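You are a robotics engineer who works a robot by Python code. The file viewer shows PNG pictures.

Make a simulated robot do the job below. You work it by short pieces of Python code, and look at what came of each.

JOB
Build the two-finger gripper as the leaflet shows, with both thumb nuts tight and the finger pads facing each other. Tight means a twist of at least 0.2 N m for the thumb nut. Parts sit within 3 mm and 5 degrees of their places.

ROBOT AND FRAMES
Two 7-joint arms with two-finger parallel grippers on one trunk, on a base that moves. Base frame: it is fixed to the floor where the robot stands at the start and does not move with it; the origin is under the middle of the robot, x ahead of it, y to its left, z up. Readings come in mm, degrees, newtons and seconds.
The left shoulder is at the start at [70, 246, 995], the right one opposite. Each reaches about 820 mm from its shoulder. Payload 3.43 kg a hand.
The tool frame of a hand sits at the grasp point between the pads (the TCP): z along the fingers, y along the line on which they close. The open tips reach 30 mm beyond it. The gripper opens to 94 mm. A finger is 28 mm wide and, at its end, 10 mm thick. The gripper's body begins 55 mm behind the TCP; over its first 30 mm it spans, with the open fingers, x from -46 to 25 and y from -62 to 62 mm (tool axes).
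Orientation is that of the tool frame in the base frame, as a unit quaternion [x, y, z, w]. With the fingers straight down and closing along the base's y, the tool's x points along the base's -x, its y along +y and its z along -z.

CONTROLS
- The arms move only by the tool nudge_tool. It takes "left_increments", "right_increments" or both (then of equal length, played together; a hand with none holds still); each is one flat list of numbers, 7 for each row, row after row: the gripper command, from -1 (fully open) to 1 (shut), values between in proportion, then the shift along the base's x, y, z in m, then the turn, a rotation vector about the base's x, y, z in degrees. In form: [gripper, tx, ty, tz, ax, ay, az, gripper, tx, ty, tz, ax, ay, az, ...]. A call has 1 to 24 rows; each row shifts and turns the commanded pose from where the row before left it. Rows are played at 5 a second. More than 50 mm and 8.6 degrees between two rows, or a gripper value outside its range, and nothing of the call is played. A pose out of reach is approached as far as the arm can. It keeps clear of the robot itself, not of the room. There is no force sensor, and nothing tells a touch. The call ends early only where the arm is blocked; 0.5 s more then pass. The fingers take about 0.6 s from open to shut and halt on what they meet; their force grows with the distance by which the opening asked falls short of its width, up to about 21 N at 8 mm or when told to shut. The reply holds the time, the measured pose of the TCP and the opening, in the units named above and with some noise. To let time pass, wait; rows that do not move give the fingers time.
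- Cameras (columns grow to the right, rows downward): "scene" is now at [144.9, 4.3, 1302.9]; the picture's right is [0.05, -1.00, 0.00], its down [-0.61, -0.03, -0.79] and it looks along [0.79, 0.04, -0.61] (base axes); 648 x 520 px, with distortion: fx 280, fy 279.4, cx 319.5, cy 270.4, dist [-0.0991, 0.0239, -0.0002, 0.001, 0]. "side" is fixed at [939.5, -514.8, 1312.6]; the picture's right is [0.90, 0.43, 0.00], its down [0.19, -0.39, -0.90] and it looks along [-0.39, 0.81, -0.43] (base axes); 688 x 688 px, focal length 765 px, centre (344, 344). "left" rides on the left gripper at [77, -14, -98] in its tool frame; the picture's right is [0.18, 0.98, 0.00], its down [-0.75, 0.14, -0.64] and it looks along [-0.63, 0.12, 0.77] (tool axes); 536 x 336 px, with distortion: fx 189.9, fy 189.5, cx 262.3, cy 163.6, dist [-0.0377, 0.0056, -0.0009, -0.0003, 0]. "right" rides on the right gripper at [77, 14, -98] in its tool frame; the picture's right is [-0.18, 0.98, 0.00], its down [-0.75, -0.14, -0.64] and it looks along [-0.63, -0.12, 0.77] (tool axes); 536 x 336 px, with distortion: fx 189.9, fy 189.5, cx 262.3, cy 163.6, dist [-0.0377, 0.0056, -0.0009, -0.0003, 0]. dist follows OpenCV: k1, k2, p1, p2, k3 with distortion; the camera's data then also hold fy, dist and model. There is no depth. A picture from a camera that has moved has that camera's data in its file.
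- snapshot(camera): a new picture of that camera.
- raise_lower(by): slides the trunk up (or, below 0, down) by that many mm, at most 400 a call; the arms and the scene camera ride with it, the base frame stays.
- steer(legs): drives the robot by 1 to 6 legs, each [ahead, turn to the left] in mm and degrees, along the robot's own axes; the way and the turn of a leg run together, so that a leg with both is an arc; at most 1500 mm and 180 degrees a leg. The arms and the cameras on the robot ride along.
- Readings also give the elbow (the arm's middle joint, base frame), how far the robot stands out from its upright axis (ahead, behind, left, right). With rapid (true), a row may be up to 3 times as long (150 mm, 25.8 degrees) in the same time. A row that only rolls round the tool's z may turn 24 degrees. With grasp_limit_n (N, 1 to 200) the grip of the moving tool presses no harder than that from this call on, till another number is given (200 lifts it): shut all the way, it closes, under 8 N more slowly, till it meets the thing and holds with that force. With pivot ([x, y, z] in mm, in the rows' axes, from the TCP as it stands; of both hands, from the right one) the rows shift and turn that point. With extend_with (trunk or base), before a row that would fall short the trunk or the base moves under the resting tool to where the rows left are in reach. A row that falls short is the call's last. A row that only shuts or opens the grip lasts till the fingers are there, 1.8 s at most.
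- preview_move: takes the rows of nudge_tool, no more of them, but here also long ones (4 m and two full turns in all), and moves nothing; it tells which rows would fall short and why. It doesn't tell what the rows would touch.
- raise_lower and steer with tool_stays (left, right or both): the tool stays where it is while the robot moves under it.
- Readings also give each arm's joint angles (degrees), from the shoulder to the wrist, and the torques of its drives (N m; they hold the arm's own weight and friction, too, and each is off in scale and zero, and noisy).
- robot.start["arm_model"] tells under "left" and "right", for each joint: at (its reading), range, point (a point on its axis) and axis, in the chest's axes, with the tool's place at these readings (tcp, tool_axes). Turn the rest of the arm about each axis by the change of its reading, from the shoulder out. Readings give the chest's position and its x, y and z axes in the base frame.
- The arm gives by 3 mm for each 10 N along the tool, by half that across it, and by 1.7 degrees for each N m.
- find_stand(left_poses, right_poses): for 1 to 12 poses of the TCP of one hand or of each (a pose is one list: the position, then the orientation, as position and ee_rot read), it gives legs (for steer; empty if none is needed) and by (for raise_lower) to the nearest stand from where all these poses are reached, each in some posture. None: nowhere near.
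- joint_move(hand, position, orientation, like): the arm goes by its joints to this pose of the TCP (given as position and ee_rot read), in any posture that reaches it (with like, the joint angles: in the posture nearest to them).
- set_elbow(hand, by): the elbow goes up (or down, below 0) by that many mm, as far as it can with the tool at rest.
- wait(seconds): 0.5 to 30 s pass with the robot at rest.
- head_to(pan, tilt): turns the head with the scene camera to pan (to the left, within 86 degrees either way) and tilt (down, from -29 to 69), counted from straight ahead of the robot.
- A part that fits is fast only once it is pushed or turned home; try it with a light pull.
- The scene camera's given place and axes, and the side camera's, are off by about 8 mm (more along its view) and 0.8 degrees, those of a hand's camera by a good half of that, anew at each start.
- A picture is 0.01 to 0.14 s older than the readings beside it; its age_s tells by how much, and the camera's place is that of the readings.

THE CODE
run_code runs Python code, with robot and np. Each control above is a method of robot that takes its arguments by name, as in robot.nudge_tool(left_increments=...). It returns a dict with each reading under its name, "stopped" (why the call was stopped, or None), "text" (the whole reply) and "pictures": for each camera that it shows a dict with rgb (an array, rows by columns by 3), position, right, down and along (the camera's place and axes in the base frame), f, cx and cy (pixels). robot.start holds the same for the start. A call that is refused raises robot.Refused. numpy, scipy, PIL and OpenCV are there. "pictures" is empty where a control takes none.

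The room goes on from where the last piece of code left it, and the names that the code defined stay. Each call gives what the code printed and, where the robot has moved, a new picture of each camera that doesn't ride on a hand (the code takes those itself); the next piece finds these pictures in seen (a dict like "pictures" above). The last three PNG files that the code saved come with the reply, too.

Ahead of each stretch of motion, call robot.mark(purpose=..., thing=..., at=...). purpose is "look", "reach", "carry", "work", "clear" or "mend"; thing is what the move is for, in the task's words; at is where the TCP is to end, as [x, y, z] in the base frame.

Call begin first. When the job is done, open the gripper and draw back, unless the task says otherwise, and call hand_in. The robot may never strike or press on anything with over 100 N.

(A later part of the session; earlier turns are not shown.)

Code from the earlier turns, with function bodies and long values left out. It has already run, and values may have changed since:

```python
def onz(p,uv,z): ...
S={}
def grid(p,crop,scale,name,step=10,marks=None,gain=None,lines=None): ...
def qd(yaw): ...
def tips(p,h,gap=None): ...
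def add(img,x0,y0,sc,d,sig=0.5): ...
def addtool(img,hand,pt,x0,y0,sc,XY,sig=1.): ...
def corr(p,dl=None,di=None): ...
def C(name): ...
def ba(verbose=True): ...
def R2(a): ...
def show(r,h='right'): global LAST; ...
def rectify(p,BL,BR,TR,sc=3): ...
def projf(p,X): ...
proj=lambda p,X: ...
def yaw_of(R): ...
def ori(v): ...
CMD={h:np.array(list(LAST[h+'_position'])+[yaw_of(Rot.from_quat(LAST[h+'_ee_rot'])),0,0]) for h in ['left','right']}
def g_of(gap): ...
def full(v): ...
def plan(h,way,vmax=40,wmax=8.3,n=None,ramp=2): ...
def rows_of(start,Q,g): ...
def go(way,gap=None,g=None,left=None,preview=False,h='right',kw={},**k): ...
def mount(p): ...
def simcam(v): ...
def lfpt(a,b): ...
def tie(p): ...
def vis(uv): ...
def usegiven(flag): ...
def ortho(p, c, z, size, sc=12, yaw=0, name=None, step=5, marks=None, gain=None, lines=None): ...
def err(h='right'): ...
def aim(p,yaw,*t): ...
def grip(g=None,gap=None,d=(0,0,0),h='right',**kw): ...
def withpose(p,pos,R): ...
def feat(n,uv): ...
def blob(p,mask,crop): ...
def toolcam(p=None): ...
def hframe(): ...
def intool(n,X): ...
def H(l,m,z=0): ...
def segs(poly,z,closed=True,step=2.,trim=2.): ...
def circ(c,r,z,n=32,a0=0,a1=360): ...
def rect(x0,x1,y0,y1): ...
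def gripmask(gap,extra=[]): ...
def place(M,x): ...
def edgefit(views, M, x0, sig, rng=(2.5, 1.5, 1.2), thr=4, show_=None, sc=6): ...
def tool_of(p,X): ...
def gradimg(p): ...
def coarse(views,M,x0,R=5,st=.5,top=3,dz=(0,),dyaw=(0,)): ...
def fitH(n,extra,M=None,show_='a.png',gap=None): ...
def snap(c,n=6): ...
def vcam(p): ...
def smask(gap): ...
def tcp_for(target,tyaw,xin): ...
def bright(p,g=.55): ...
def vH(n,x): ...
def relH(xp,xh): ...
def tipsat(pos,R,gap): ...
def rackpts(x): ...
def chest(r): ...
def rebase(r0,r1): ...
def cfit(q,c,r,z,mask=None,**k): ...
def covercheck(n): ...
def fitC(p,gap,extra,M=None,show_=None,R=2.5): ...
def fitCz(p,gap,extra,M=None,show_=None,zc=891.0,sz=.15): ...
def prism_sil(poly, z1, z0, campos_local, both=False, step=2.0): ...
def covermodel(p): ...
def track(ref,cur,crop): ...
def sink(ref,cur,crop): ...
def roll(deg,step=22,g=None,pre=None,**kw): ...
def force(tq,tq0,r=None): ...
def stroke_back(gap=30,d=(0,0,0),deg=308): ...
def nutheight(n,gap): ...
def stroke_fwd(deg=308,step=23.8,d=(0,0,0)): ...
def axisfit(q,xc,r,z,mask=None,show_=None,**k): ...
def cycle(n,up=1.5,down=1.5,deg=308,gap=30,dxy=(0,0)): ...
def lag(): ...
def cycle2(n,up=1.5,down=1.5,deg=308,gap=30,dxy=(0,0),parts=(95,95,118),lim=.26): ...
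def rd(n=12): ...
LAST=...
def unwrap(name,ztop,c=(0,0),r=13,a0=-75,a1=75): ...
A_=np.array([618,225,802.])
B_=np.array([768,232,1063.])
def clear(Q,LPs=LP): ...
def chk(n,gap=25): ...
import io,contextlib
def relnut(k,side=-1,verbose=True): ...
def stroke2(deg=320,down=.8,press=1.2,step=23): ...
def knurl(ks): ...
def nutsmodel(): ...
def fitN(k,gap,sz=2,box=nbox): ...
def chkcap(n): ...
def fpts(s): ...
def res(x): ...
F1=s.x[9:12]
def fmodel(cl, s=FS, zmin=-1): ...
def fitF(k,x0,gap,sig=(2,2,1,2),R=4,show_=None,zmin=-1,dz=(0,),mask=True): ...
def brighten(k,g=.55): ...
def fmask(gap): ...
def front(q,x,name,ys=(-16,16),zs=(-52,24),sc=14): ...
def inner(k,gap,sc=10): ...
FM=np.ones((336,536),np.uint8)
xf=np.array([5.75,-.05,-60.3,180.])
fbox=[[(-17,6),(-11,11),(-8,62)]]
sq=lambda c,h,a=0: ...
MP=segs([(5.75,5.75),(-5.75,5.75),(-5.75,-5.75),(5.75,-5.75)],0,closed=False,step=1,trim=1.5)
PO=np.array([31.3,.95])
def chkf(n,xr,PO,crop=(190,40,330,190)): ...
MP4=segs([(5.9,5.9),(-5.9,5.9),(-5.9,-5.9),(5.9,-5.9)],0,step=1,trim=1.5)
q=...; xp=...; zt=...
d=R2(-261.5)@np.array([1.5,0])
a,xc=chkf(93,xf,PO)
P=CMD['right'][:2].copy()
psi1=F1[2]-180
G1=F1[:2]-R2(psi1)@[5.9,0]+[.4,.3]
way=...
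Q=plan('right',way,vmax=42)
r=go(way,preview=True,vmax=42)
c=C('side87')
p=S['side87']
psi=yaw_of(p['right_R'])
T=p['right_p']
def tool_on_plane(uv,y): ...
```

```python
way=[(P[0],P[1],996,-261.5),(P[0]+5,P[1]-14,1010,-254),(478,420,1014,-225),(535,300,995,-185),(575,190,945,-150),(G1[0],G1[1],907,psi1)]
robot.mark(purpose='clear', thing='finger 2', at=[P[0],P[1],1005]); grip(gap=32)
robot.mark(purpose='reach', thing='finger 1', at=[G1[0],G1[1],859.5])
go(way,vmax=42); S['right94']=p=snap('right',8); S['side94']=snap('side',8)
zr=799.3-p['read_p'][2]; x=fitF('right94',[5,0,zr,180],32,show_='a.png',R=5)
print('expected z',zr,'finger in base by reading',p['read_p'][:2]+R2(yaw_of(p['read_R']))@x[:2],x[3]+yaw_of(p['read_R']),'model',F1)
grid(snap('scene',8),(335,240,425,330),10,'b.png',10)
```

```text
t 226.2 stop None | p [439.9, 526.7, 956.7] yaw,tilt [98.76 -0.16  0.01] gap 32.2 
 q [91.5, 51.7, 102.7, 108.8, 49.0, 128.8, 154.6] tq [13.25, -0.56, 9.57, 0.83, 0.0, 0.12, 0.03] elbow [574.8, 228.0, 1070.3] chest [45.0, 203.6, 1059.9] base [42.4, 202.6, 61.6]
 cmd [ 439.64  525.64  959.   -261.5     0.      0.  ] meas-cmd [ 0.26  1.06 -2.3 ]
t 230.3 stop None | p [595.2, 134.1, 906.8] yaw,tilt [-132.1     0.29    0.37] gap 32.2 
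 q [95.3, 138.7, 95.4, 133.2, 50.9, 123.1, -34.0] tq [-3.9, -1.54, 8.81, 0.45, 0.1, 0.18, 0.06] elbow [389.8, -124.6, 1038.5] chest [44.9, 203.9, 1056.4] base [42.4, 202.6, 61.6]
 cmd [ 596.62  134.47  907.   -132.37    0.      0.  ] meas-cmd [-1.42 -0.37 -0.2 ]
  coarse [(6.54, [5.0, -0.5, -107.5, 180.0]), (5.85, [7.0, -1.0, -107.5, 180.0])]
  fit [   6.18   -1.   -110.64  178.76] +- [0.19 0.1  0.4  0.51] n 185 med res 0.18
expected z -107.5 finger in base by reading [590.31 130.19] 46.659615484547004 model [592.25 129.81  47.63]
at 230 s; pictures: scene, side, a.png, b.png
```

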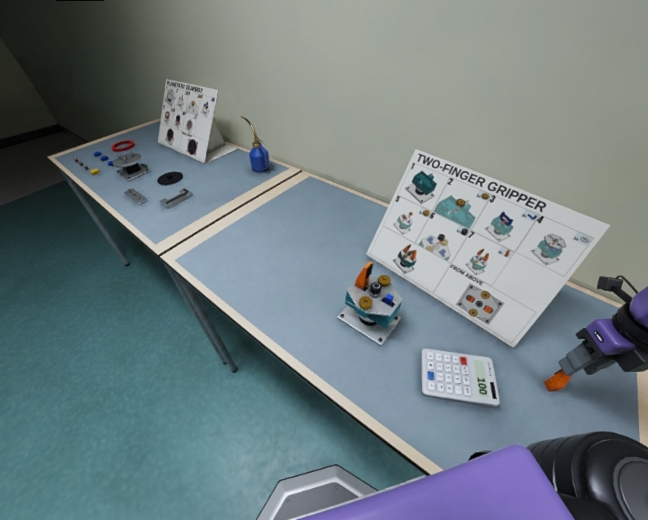

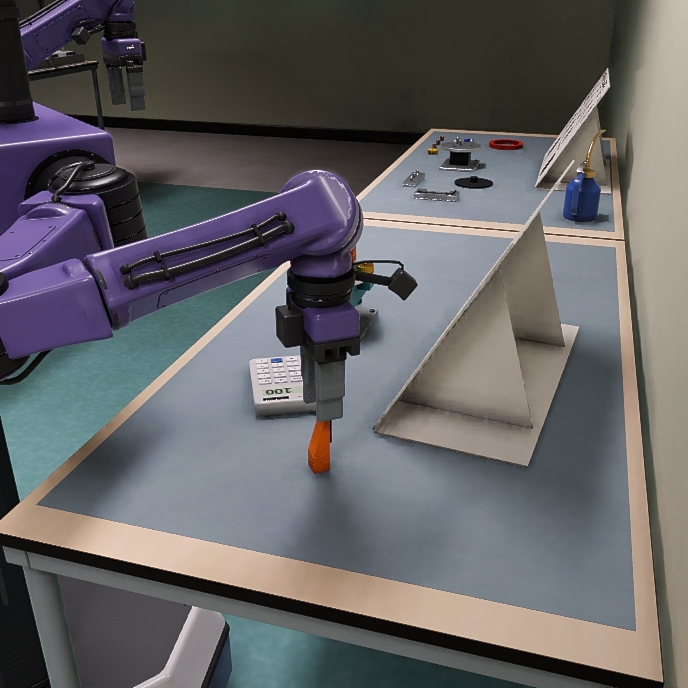

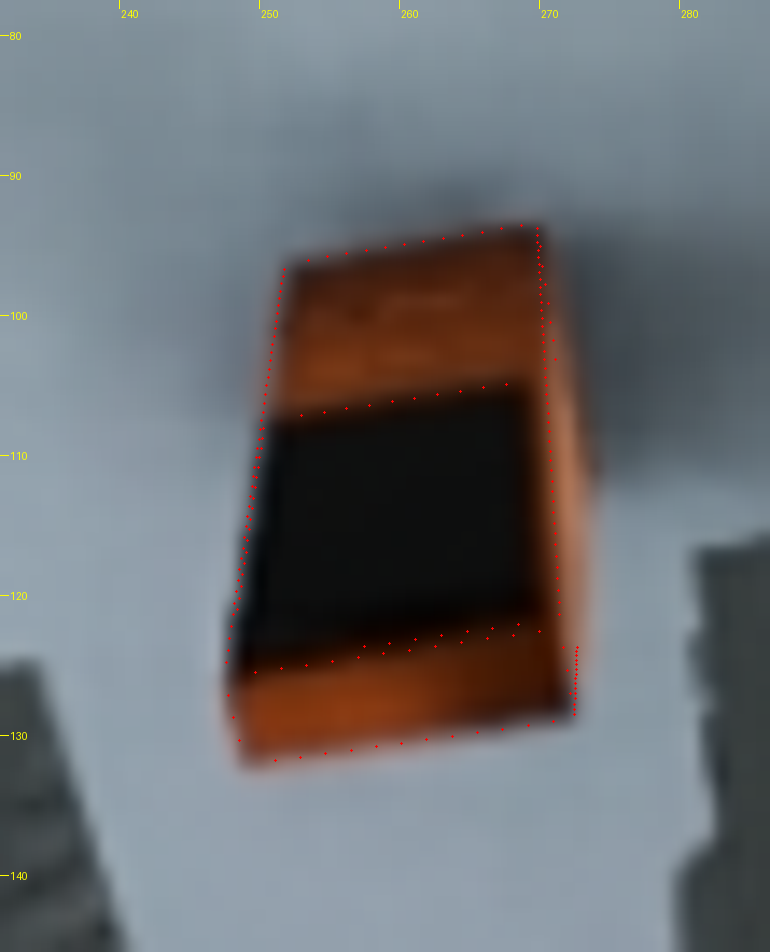

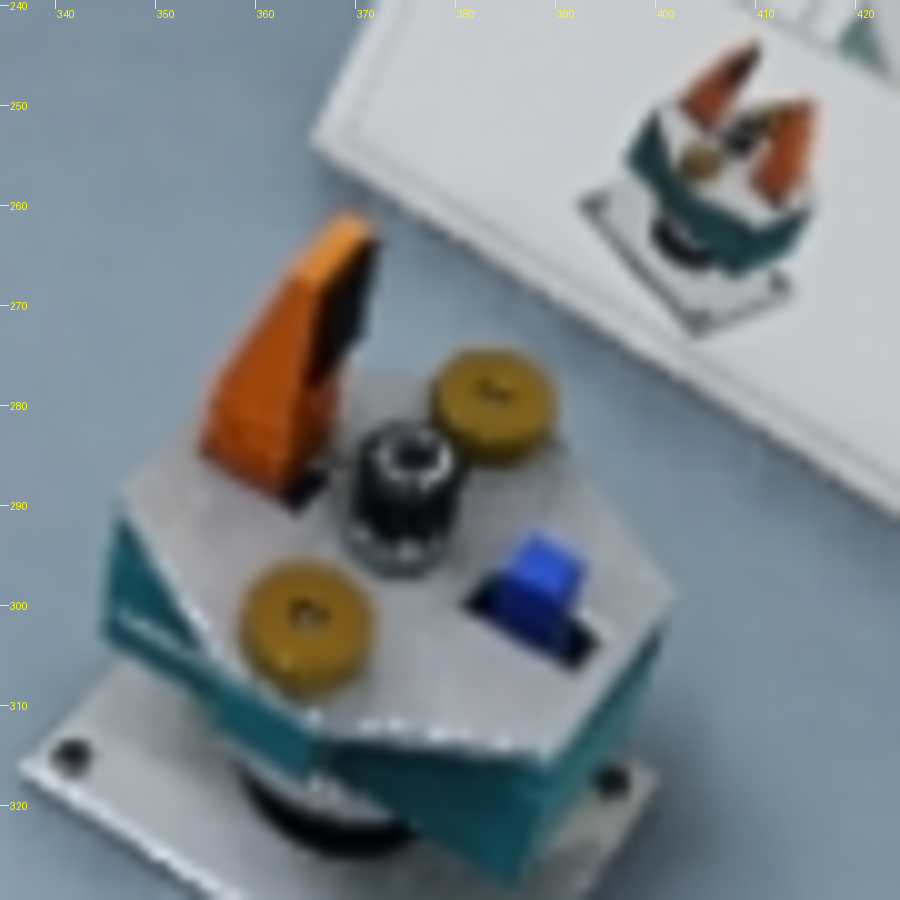

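```python
d=R2(psi1)@np.array([-.3,-.7]); P=CMD['right'][:2]+d
go([(P[0],P[1],859.7,psi1-1)],vmax=20)
S['right95']=p=snap('right',12); zr=799.3-p['right_p'][2]
x=fitF(brighten('right95'),[6,0,zr,180],32,show_='a.png',sig=(2,2,.5,3),R=4); print(zr)
```

```text
t 231.7 stop None | p [596.0, 134.5, 858.5] yaw,tilt [-133.44    0.45    0.18] gap 32.2 
 q [98.1, 139.6, 84.6, 133.6, 47.5, 115.6, -29.1] tq [-2.34, -3.3, 8.41, 1.04, -0.04, 0.06, 0.12] elbow [385.5, -122.7, 1025.3] chest [44.9, 203.9, 1056.4] base [42.4, 202.6, 61.6]
 cmd [ 596.31  135.16  859.7  -133.37    0.      0.  ] meas-cmd [-0.31 -0.66 -1.2 ]
  coarse [(6.03, [6.5, -0.5, -59.9, 180.0]), (5.3, [4.5, 0.0, -59.9, 180.0])]
  fit [  7.04  -0.51 -60.77 181.06] +- [0.16 0.05 0.22 0.24] n 180 med res 0.11
-59.920000000000186
at 232 s; pictures: scene, side, a.png
```

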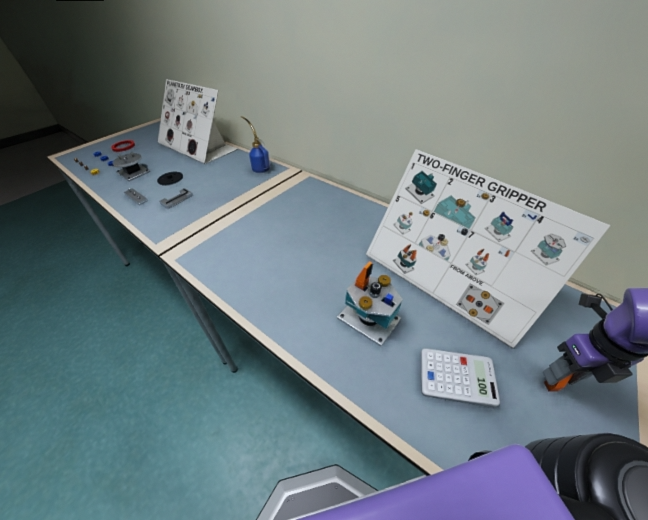

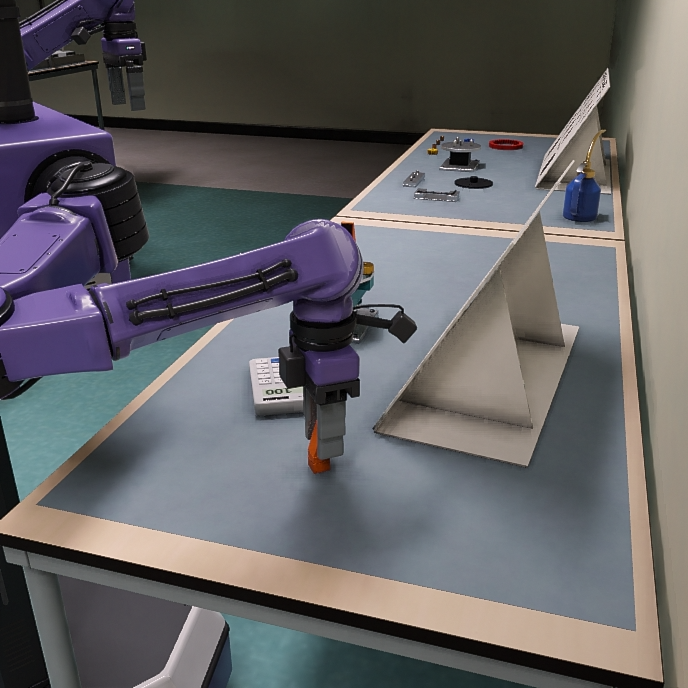

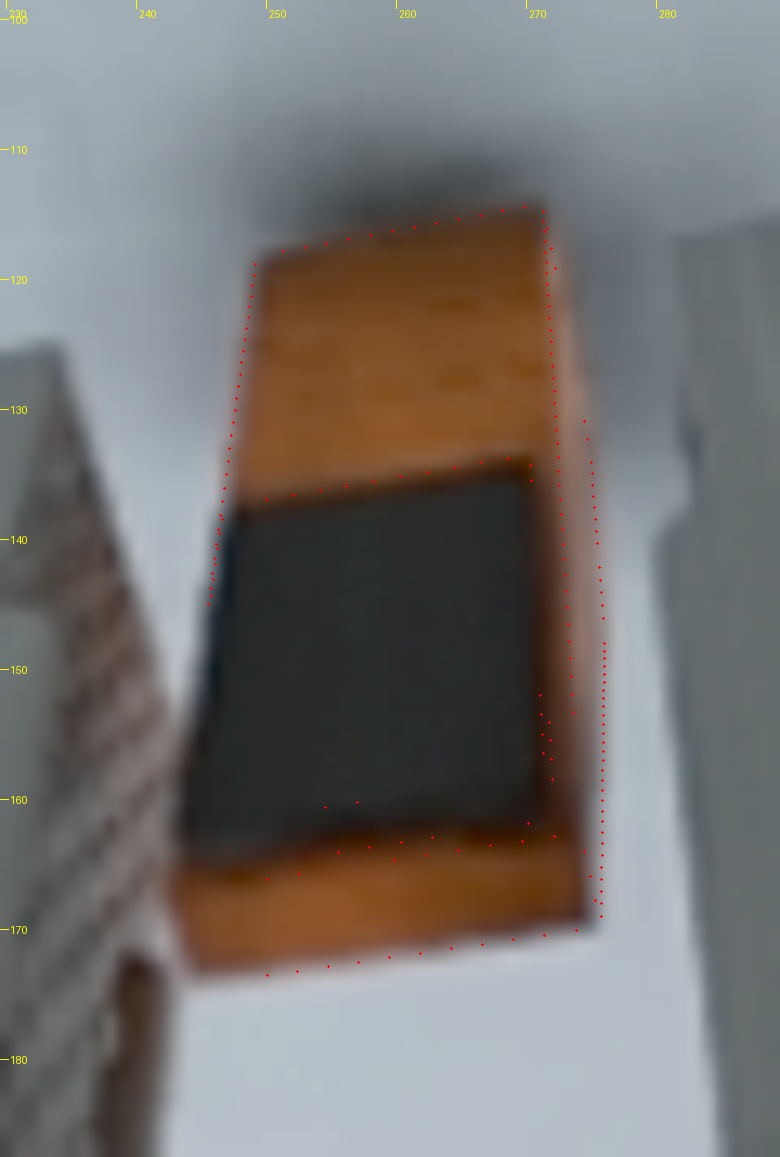

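```python
d=R2(CMD['right'][3])@np.array([1.0,-.3])
grip(g=1,d=(d[0],d[1],.5))
S['right96']=p=snap('right',24); zr=799.3-p['right_p'][2]; k=brighten('right96')
xf1=fitF(k,[6,0,zr,180],19,show_='a.png',sig=(2,2,.5,3),R=2,mask=FM); print(zr)
```

```text
t 232.3 stop None | p [594.9, 135.1, 857.4] yaw,tilt [-133.44    0.35    0.23] gap 19.3 
 q [98.1, 139.8, 84.6, 133.9, 47.4, 115.6, -29.0] tq [-3.46, -3.58, 8.71, 0.64, 0.05, 0.16, 0.07] elbow [384.5, -127.2, 1027.3] chest [44.9, 204.0, 1056.4] base [42.4, 202.6, 61.6]
 cmd [ 595.4   134.64  860.2  -133.37    0.      0.  ] meas-cmd [-0.5   0.46 -2.8 ]
  coarse [(5.62, [6.0, 0.0, -60.1, 180.0]), (4.73, [7.5, -1.0, -60.1, 180.0])]
  fit [  6.4   -0.07 -60.86 182.01] +- [0.23 0.13 0.35 0.69] n 118 med res 0.19
-60.100000000000136
at 232 s; pictures: scene, side, a.png
```

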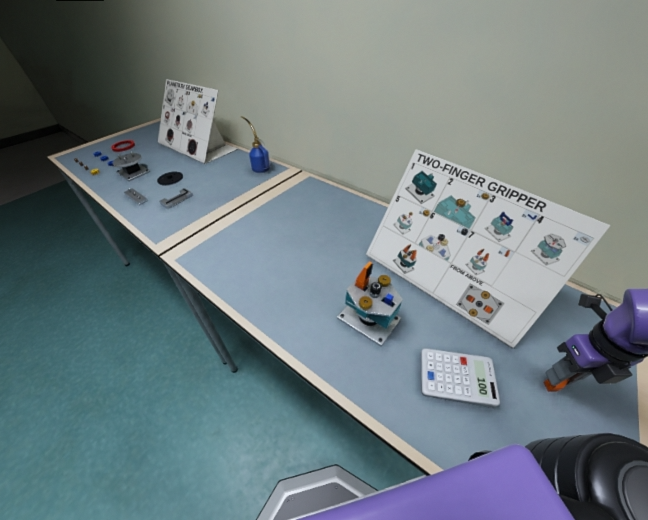

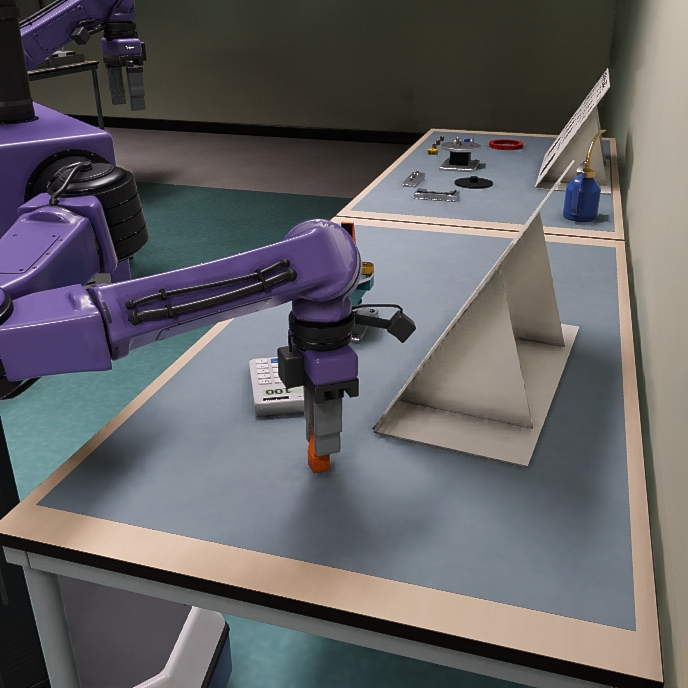

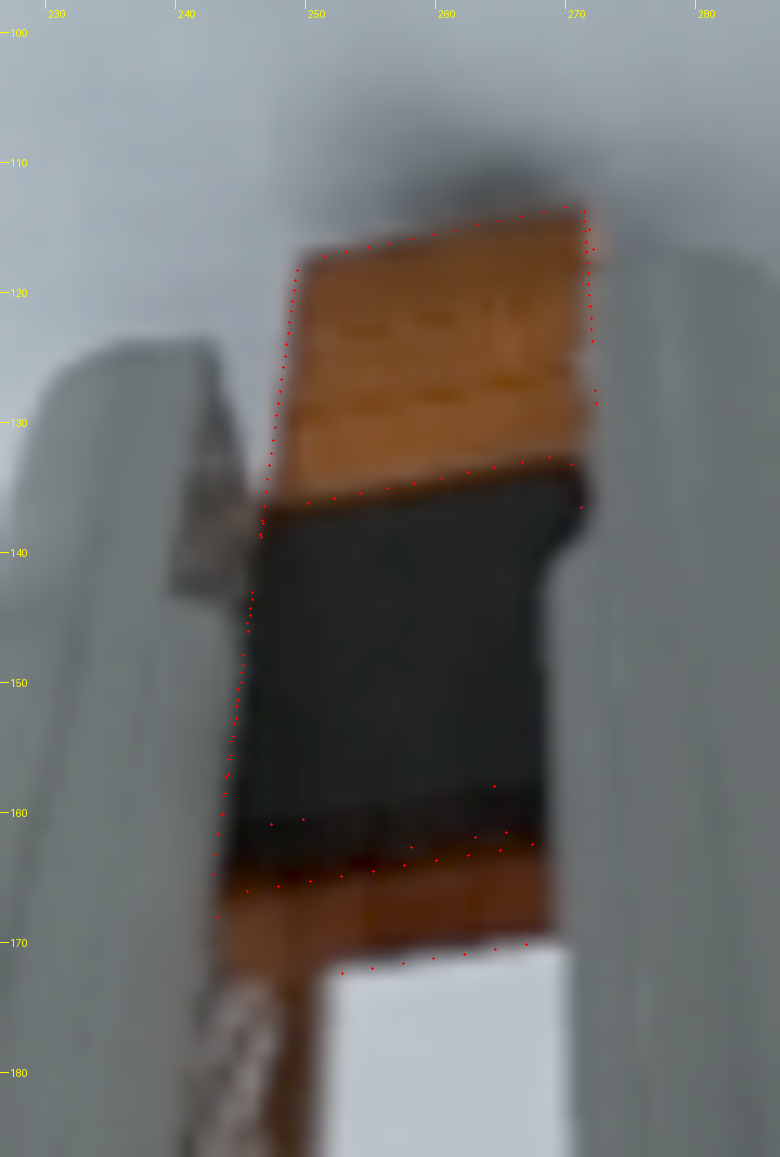

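```python
xf=np.array([6.1,-.05,-60.3,180.5]); P=np.array([447.7,472.0])
way=[(593,135,895,-132),(570,195,965,-119),(520,330,1003,-99),(P[0],P[1],1005,-81.6)]
Q=plan('right',way,vmax=40); clear(Q); r=go(way,preview=True,vmax=40)
if 'every row' in r['text']:
    robot.mark(purpose='carry', thing='finger 1', at=[P[0],P[1],958])
    go(way,vmax=40); S['right97']=p=snap('right',12); S['side97']=snap('side',4); q=vcam(p)
    grid(p,(180,20,340,190),6,'a.png')
    xin=fitF('right97',xf,19,sig=(2,2,.3,3),R=2,mask=FM)
    xc=fitCz(p,19.6,fbox,covermodel(p),sz=2); print('expected z',891.1-p['right_p'][2]); xN=fitN('right97',19.6,box=fbox)
    zt=910.3-p['right_p'][2]
    x=coarse([(q,None)],MP,[xin[0],xin[1],zt,0],R=3); xp=edgefit([(q,None)],MP,x,[2,2,.01,1],rng=(1.5,1.2)); print('post',xp,'in cover frame',R2(-xc[3])@(xp[:2]-xc[:2]))
    ortho(q,(0,0),zt,40,22,0,'b.png',lines=[sq(xin,5.75)])
```

```text
min clearance cam,fingers,body,wrist [ 20.  64.  60. 109.] at rows [0 0 0 0]
13 rows: every row is in reach
t 235.5 stop None | p [447.0, 474.2, 1004.2] yaw,tilt [-81.65   0.24  -0.1 ] gap 19.3 
 q [93.9, 59.4, 109.0, 115.8, 48.3, 140.1, -31.7] tq [11.12, -0.7, 9.67, 0.05, 0.11, 0.03, 0.13] elbow [581.7, 190.8, 1075.7] chest [45.0, 203.9, 1056.4] base [42.4, 202.6, 61.6]
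 cmd [ 447.7  472.  1005.   -81.6    0.     0. ] meas-cmd [-0.7  2.2 -0.8]
  coarse [(6.12, [6.1, -0.0, -60.3, 180.5]), (4.98, [7.6, -1.0, -60.3, 180.5])]
  fit [  5.65   0.04 -59.71 181.  ] +- [0.18 0.1  0.26 0.58] n 116 med res 0.11
  coarse [(5.55, [-26.9, 1.4, -113.6, 180.3]), (5.07, [-28.4, 2.4, -113.6, 180.3])]
  fit [ -25.89    1.18 -114.36  180.4 ] +- [0.08 0.05 0.17 0.11] n 102 med res 0.11
expected z -113.50000000000011
  coarse [(6.66, [-25.4, 0.4, -113.5, 180.3]), (6.26, [-27.4, -0.1, -113.5, 180.3])]
  fit [ -25.56    0.7  -112.67  180.46] +- [0.11 0.09 0.35 0.11] n 44 med res 0.09
right97 nuts: centre [ -25.56    0.7  -112.67  180.46] expected z -113.5
  coarse [(7.34, [6.1, 2.0, -94.3, 0.0]), (6.65, [4.1, 2.0, -94.3, 0.0]), (6.5, [8.1, 2.0, -94.3, 0.0])]
  fit [  6.27   2.19 -94.3    0.86] +- [0.16 0.48 0.01 1.76] n 27 med res 0.7
post [  6.27   2.19 -94.3    0.86] in cover frame [-32.18  -0.79]
at 235 s; pictures: scene, side, a.png, b.png
```

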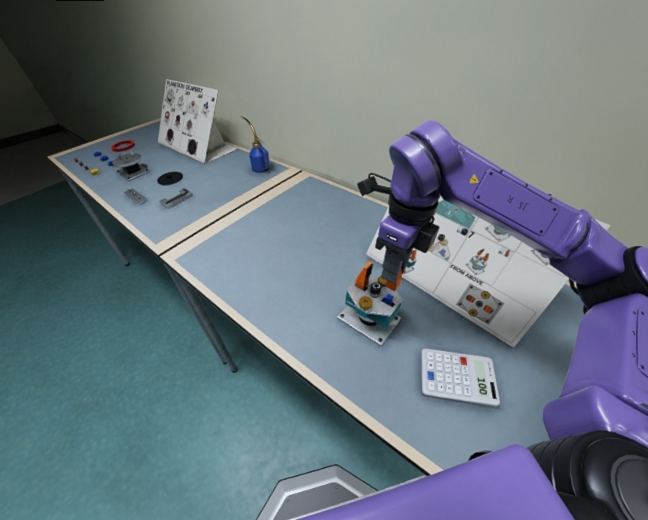

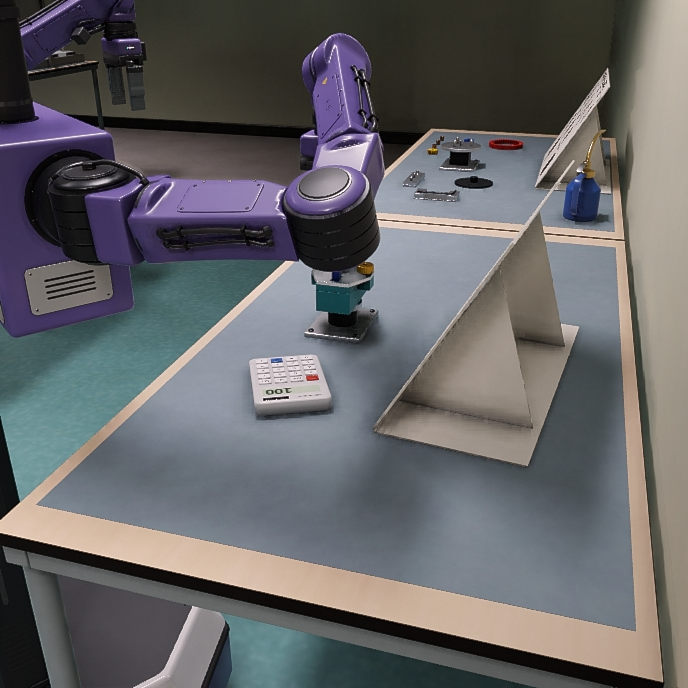

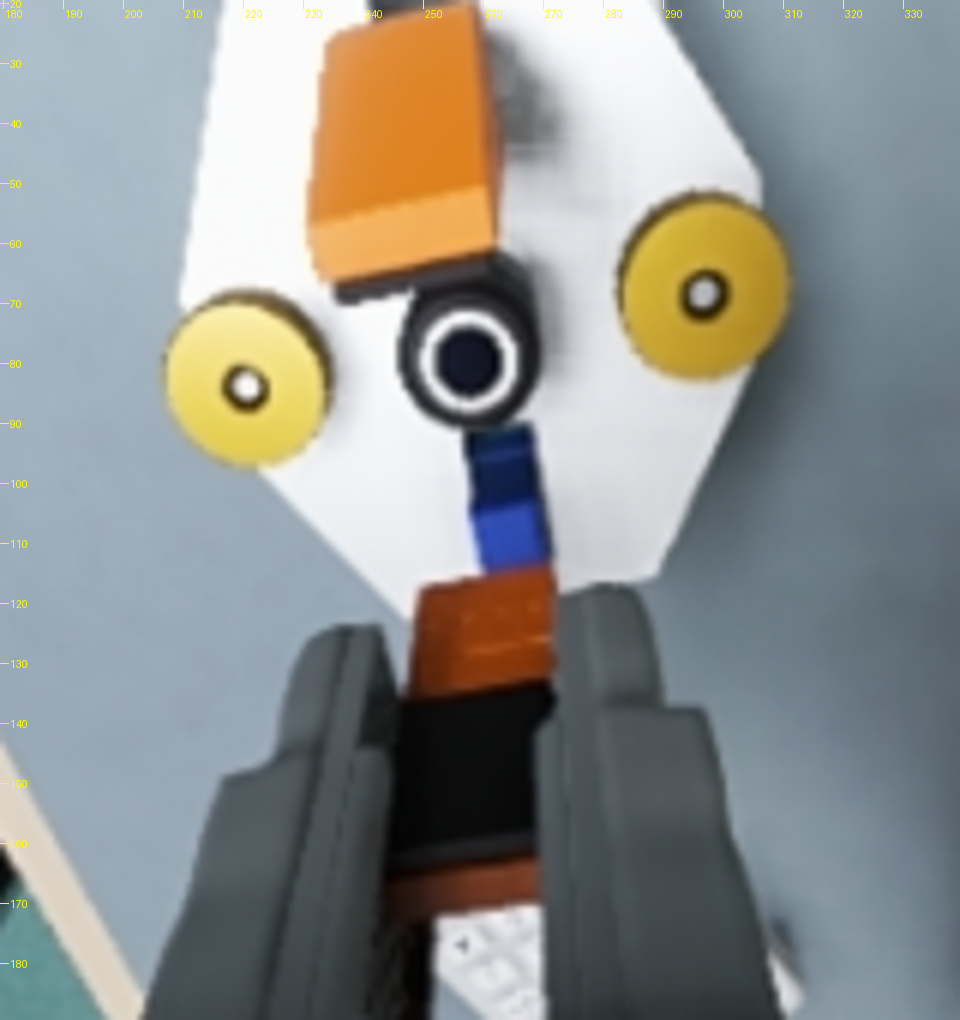

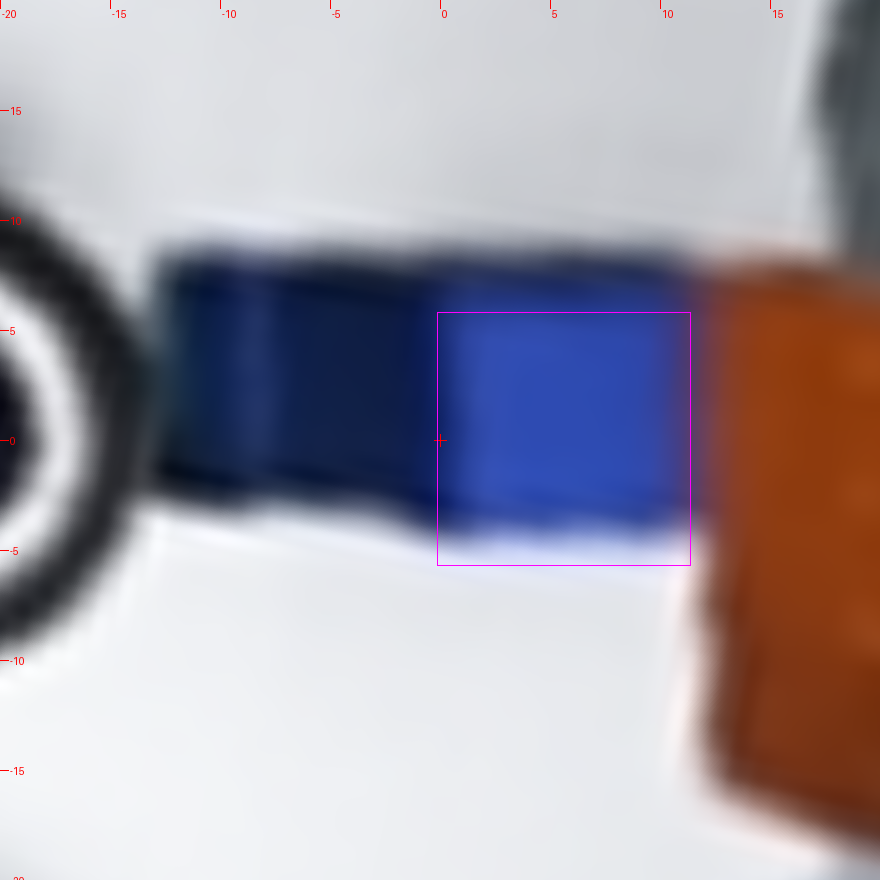

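```python
PO=R2(-xc[3])@(np.array([6.25,1.35])-xc[:2]); print(PO); xf=np.array([5.9,0,-60.2,180.5])
d=R2(-81.6)@np.array([.3,1.1]); P=CMD['right'][:2]+d
go([(P[0],P[1],974.5,-81.5)],vmax=14); T0b=np.array(LAST['right_joint torques'])
a,xc=chkf(98,xf,PO)
ortho(vcam(S['right98']),(0,0),910.3-S['right98']['right_p'][2],40,22,0,'b.png',lines=[sq(a,5.75),sq(a,9.77)])
```

```text
[-32.14   0.05]
t 236.8 stop None | p [450.4, 473.2, 972.8] yaw,tilt [-81.65   0.24  -0.1 ] gap 19.3 
 q [86.9, 60.8, 111.4, 118.1, 46.6, 136.5, -29.6] tq [11.36, 0.43, 8.92, 0.17, 0.01, 0.19, 0.03] elbow [582.1, 181.0, 1058.7] chest [44.6, 203.7, 1058.7] base [42.4, 202.6, 61.6]
 cmd [448.83 471.86 974.5  -81.5    0.     0.  ] meas-cmd [ 1.57  1.34 -1.7 ]
finger [  5.46   0.13 -59.43 181.17] nuts [-26.82  -2.   -81.58 180.43] cover [-27.22  -1.63 -83.6  180.21] cap [-26.93  -1.87 -56.22] cmd z -83.1
 post by cover [ 4.93 -1.56] [ 4.85 -1.55] F [0. 0. 0.]
at 237 s; pictures: scene, side, a.png, b.png
```

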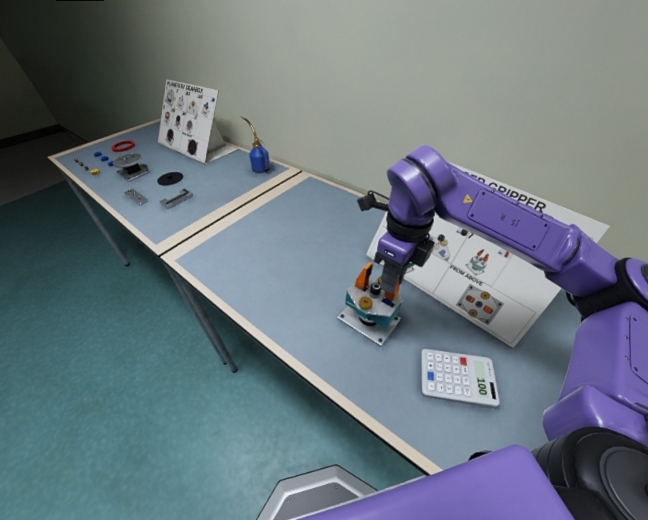

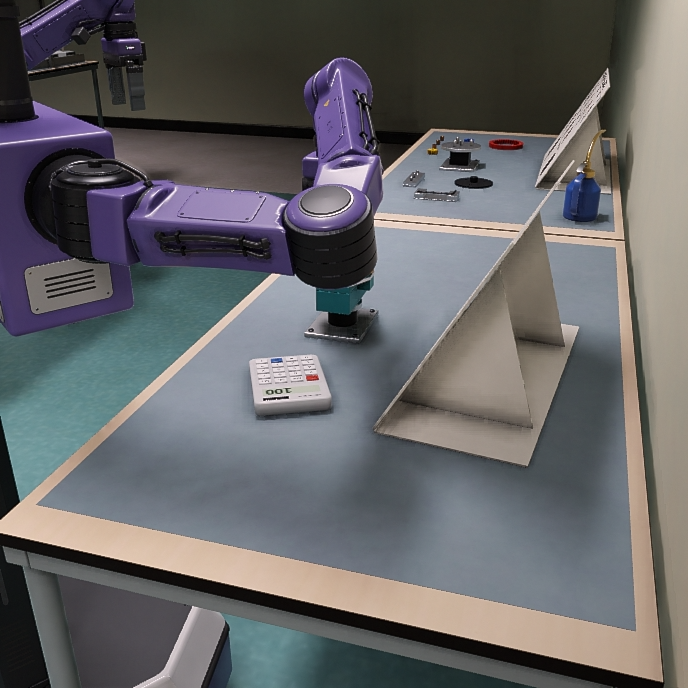

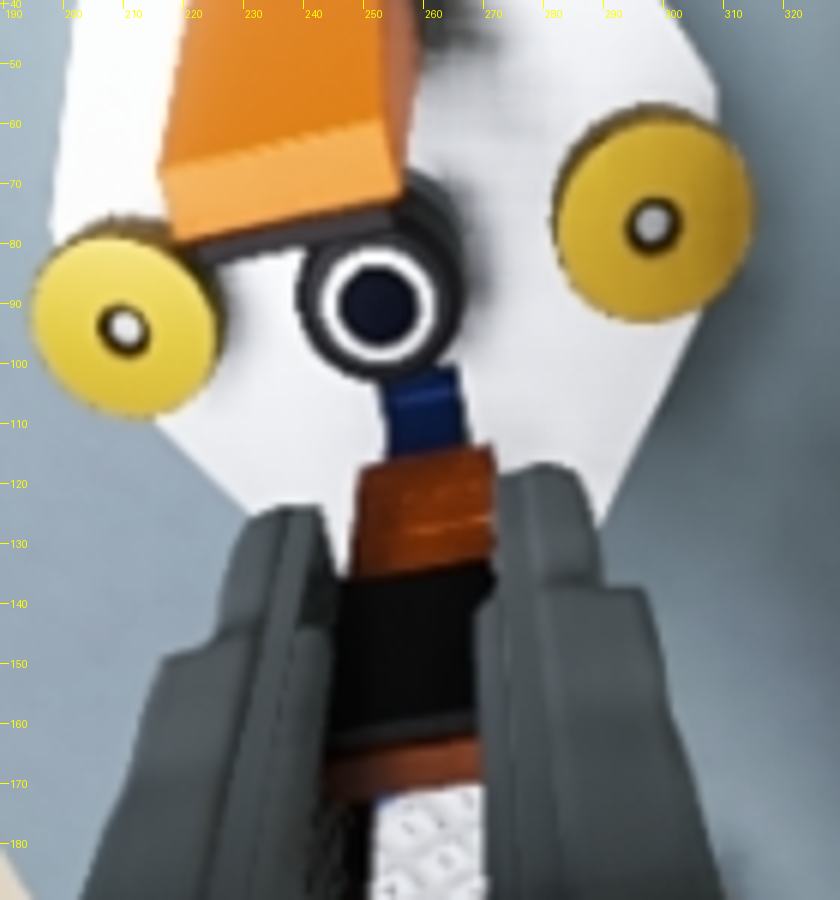

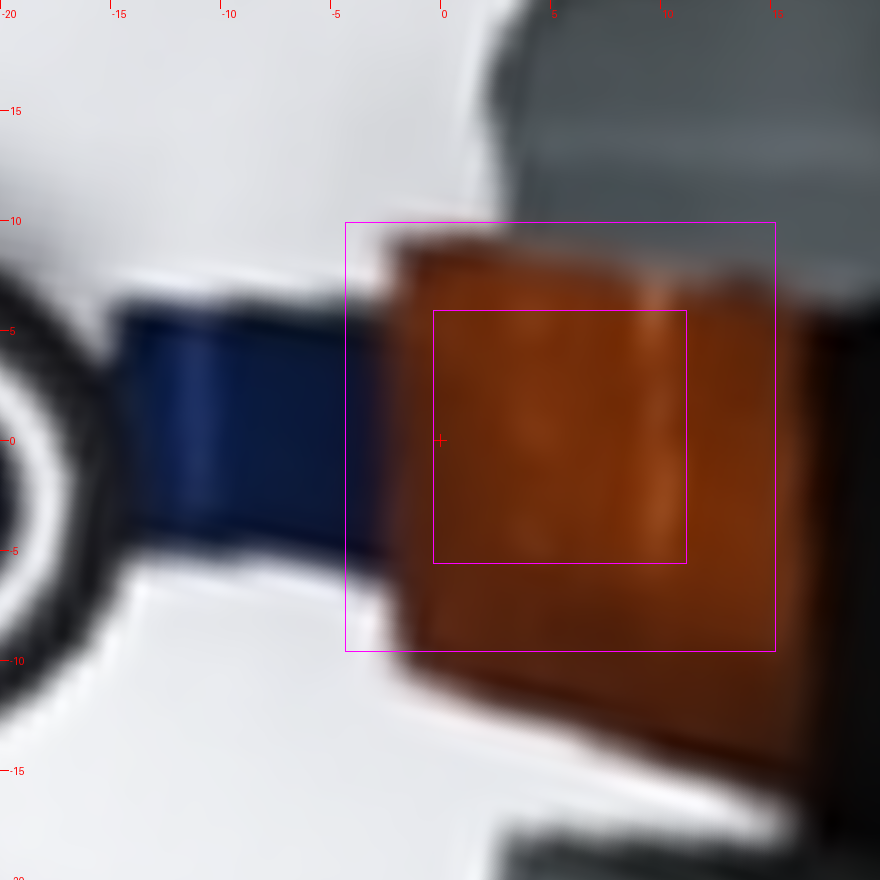

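```python
d=R2(-81.5)@np.array([-.7,-1.2]); P=CMD['right'][:2]+d
go([(P[0],P[1],973.3,-81.5)],vmax=5); a,xc=chkf(99,xf,PO)
e=xc[:2]+R2(xc[3])@PO-np.array([5.8,0]); print('error',e)
if np.abs(e).max()<.8:
    d=R2(-81.5)@(e*.6); P=CMD['right'][:2]+d
    go([(P[0],P[1],965,-81.5)],vmax=5); a,xc=chkf(100,xf,PO)
```

```text
t 237.4 stop None | p [448.3, 474.1, 971.8] yaw,tilt [-81.65   0.24  -0.1 ] gap 19.3 
 q [86.7, 60.7, 111.4, 118.2, 46.6, 136.3, -29.3] tq [11.04, 0.17, 9.52, 0.13, 0.09, 0.08, 0.08] elbow [583.6, 182.2, 1060.4] chest [44.5, 203.7, 1058.7] base [42.4, 202.6, 61.6]
 cmd [447.54 472.38 973.3  -81.5    0.     0.  ] meas-cmd [ 0.76  1.72 -1.5 ]
finger [  5.45   0.17 -59.4  181.41] nuts [-26.19  -0.63 -80.07 180.48] cover [-26.26  -0.29 -82.12 180.24] cap [-26.2   -0.56 -55.06] cmd z -81.9
 post by cover [ 5.88 -0.2 ] [ 5.89 -0.26] F [-0.96  0.97  0.16]
error [ 0.08 -0.2 ]
t 238.5 stop None | p [446.9, 472.5, 962.6] yaw,tilt [-81.65   0.24  -0.1 ] gap 19.3 
 q [85.5, 61.0, 111.4, 118.8, 46.6, 134.9, -28.3] tq [10.81, 0.85, 9.17, 0.4, 0.05, 0.12, 0.09] elbow [584.0, 181.7, 1056.7] chest [44.5, 203.6, 1058.7] base [42.4, 202.6, 61.6]
 cmd [447.43 472.31 965.   -81.5    0.     0.  ] meas-cmd [-0.53  0.19 -2.4 ]
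finger [  5.52   0.12 -59.54 181.2 ] nuts [-26.22  -0.25 -72.49 180.44] cover [-26.5    0.19 -73.97 180.35] cap [-26.38   0.02 -46.58] cmd z -73.6
 post by cover [5.65 0.34] [5.74 0.25] F [-0.49  0.47 -0.64]
at 238 s; pictures: scene, side, a.png
```

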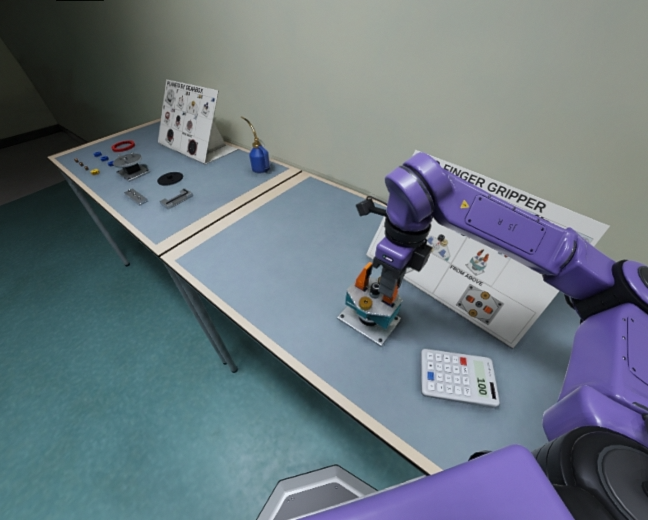

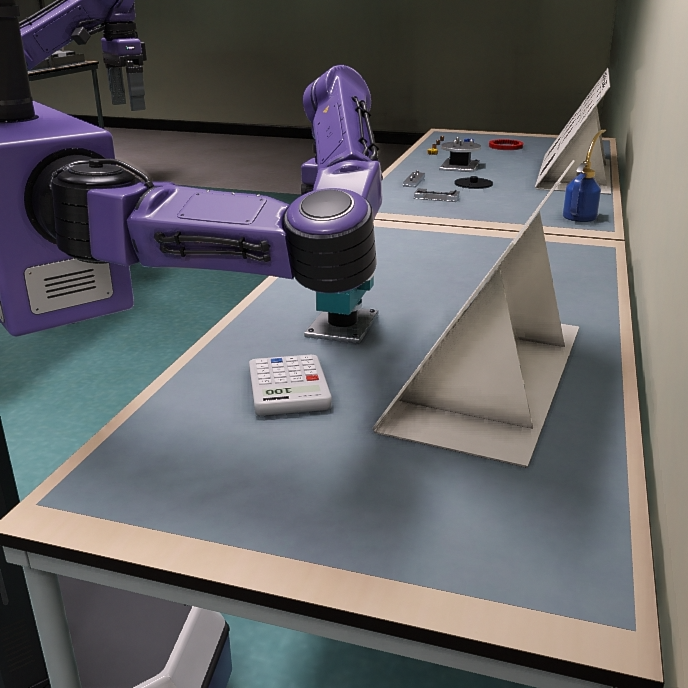

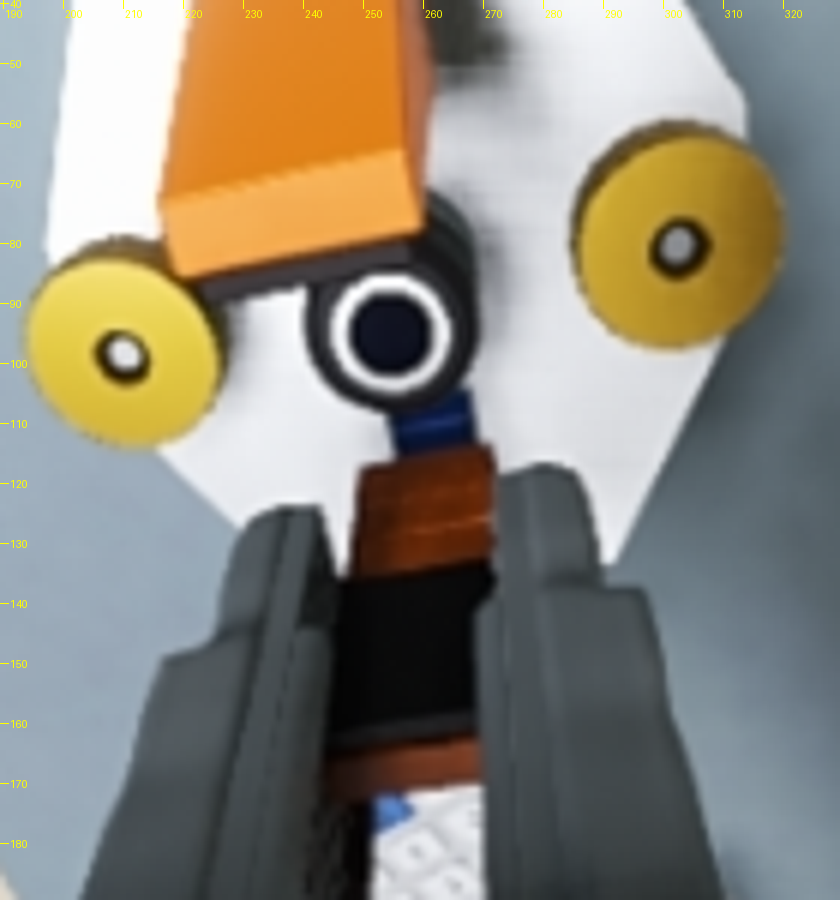

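```python
robot.mark(purpose='work', thing='finger 1', at=[P[0],P[1],951.3])
go([(P[0],P[1],951.3,-81.5)],vmax=5); a,xc=chkf(101,xf,PO); import shutil; shutil.copy('a.png','b.png')
if abs(xc[2]+67.3)<1.3:
    go([(P[0],P[1],961.8,-81.5)],vmax=6); a,xc=chkf(102,xf,PO); print('finger l',(R2(-xc[3])@(a[:2]-xc[:2])).round(2))
```

```text
t 239.6 stop None | p [447.0, 473.6, 957.0] yaw,tilt [-81.73   0.1    0.24] gap 19.3 
 q [84.3, 61.2, 111.3, 119.2, 46.5, 133.4, -27.5] tq [4.16, -0.05, 3.52, 0.77, 0.49, 0.24, 0.12] elbow [584.3, 179.0, 1053.0] chest [44.7, 202.7, 1058.1] base [42.4, 202.6, 61.6]
 cmd [447.43 472.31 951.3  -81.5    0.     0.  ] meas-cmd [-0.43  1.29  5.7 ]
finger [  5.6    0.1  -59.64 181.13] nuts [-26.27  -0.26 -65.6  180.46] cover [-27.08   0.55 -67.12 180.59] cap [-26.57   0.12 -39.3 ] cmd z -59.9
 post by cover [5.06 0.83] [5.05 0.72] F [ -2.82   0.62 -18.4 ]
t 240.4 stop None | p [447.4, 473.0, 958.2] yaw,tilt [-81.65   0.15  -0.17] gap 19.2 
 q [84.9, 61.4, 111.1, 119.4, 46.8, 133.8, -27.6] tq [13.38, 1.07, 10.54, 0.25, 0.15, 0.49, 0.1] elbow [585.6, 179.6, 1052.7] chest [45.1, 204.7, 1058.4] base [42.4, 202.6, 61.7]
 cmd [447.43 472.31 961.8  -81.5    0.     0.  ] meas-cmd [-0.03  0.69 -3.6 ]
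finger [  5.61   0.03 -59.65 180.74] nuts [-26.86  -0.8  -66.11 180.38] cover [-27.82  -0.63 -70.46 180.27] cap [-28.04  -0.57 -43.14] cmd z -70.4
 post by cover [ 4.33 -0.52] [ 4.45 -0.56] F [ 0.33 -1.82  5.98]
finger l [-33.44  -0.5 ]
at 240 s; pictures: scene, side, b.png, a.png
```

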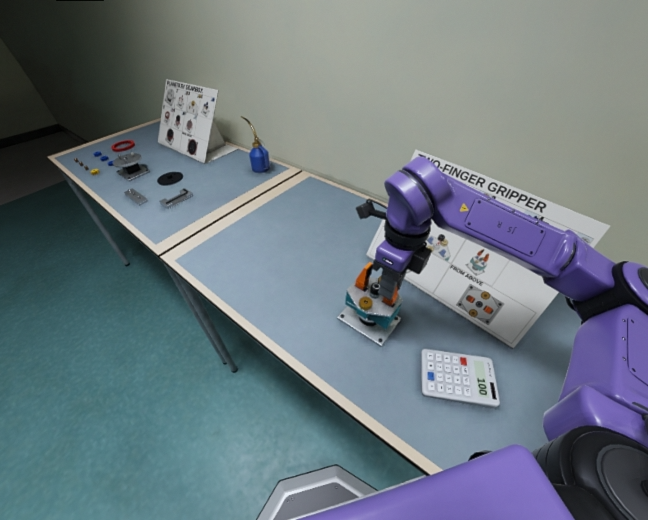

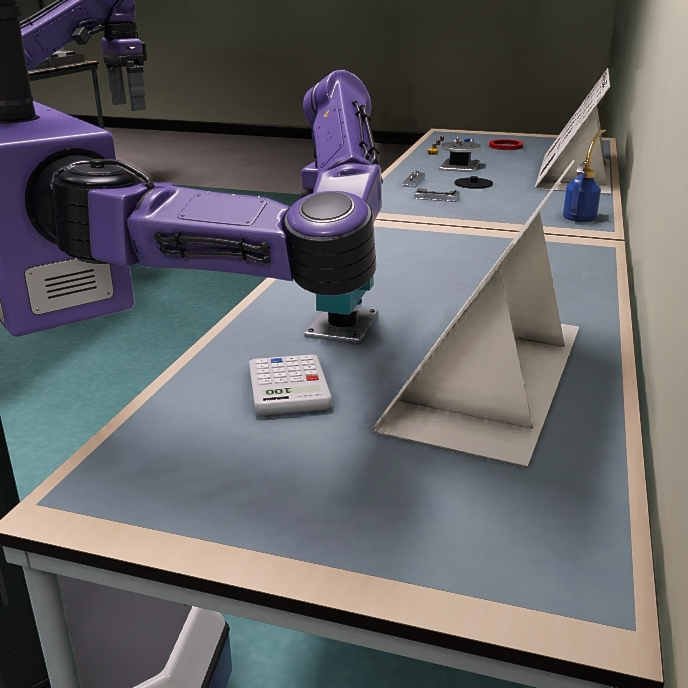

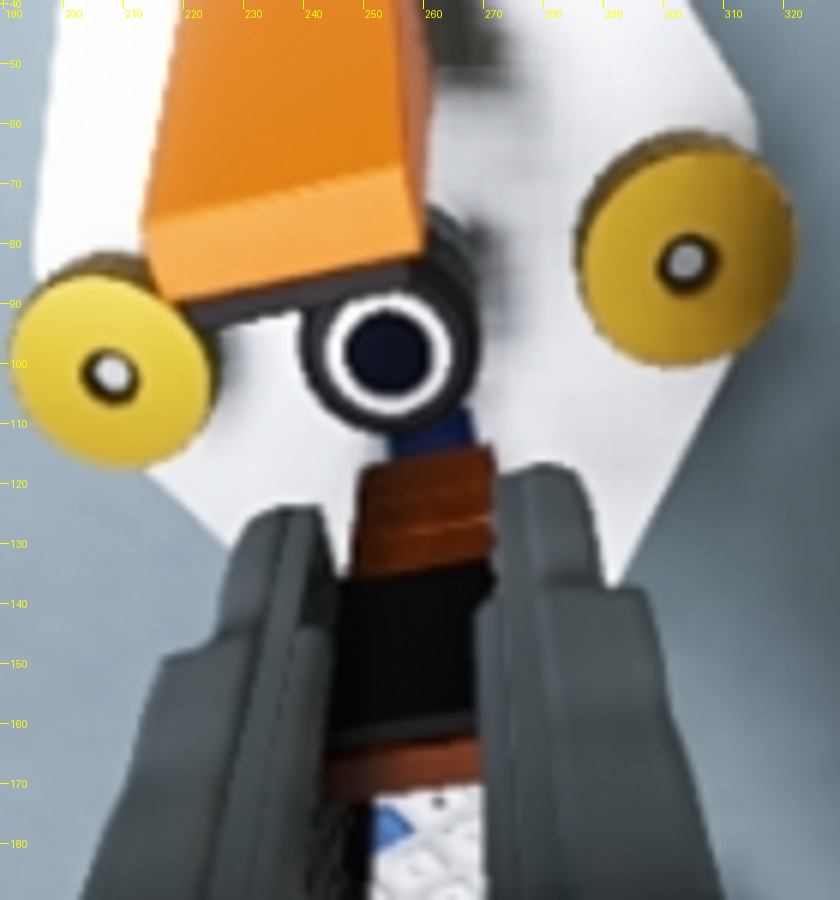

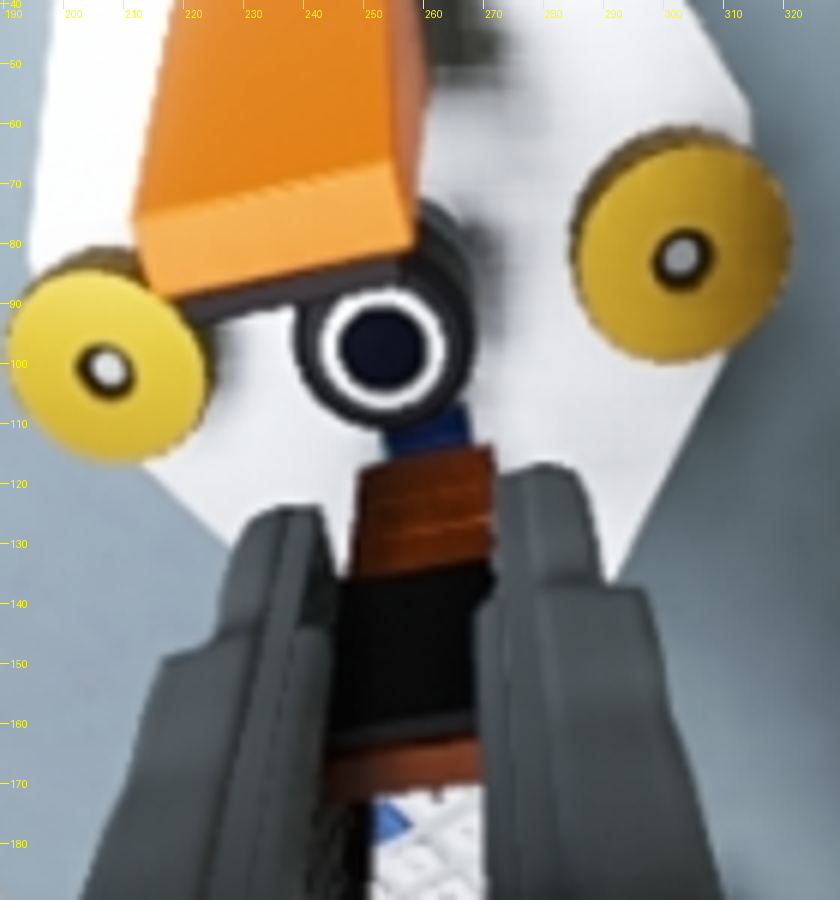

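```python
robot.mark(purpose='clear', thing='finger 1', at=[455,415,1080])
grip(gap=36,d=(0,0,-3))
way=[(P[0],P[1],1000,-81.5),(449,458,1040,-81.5),(455,415,1080,-81.5)]
go(way,g=-1,vmax=35)
S['right103']=p=snap('right',12); S['side103']=snap('side',12); S['scene103']=snap('scene',12)
grid(S['side103'],(290,205,395,320),9,'a.png',10); grid(S['scene103'],(330,235,430,345),9,'b.png',10); grid(p,(190,0,330,130),7,'c.png')
```

```text
t 241.2 stop None | p [446.7, 473.1, 957.8] yaw,tilt [-81.65  -0.01  -0.16] gap 36.3 
 q [84.7, 61.2, 111.0, 119.5, 46.7, 133.6, -27.2] tq [10.49, -0.49, 9.61, -0.13, 0.06, 0.12, 0.0] elbow [585.6, 179.6, 1052.7] chest [44.6, 204.3, 1058.8] base [42.3, 202.6, 61.6]
 cmd [447.43 472.31 958.8  -81.5    0.     0.  ] meas-cmd [-0.73  0.79 -1.  ]
t 242.9 stop None | p [454.0, 414.6, 1078.2] yaw,tilt [-81.24   0.16  -0.01] gap 93.4 
 q [115.5, 67.0, 99.5, 117.9, 54.6, 149.7, -41.2] tq [9.43, -5.24, 8.24, -1.49, 0.02, 0.19, -0.01] elbow [581.1, 141.4, 1124.0] chest [45.1, 203.3, 1059.2] base [42.4, 202.6, 61.6]
 cmd [ 455.   415.  1080.   -81.5    0.     0. ] meas-cmd [-1.  -0.4 -1.8]
at 243 s; pictures: scene, side, a.png, b.png, c.png
```

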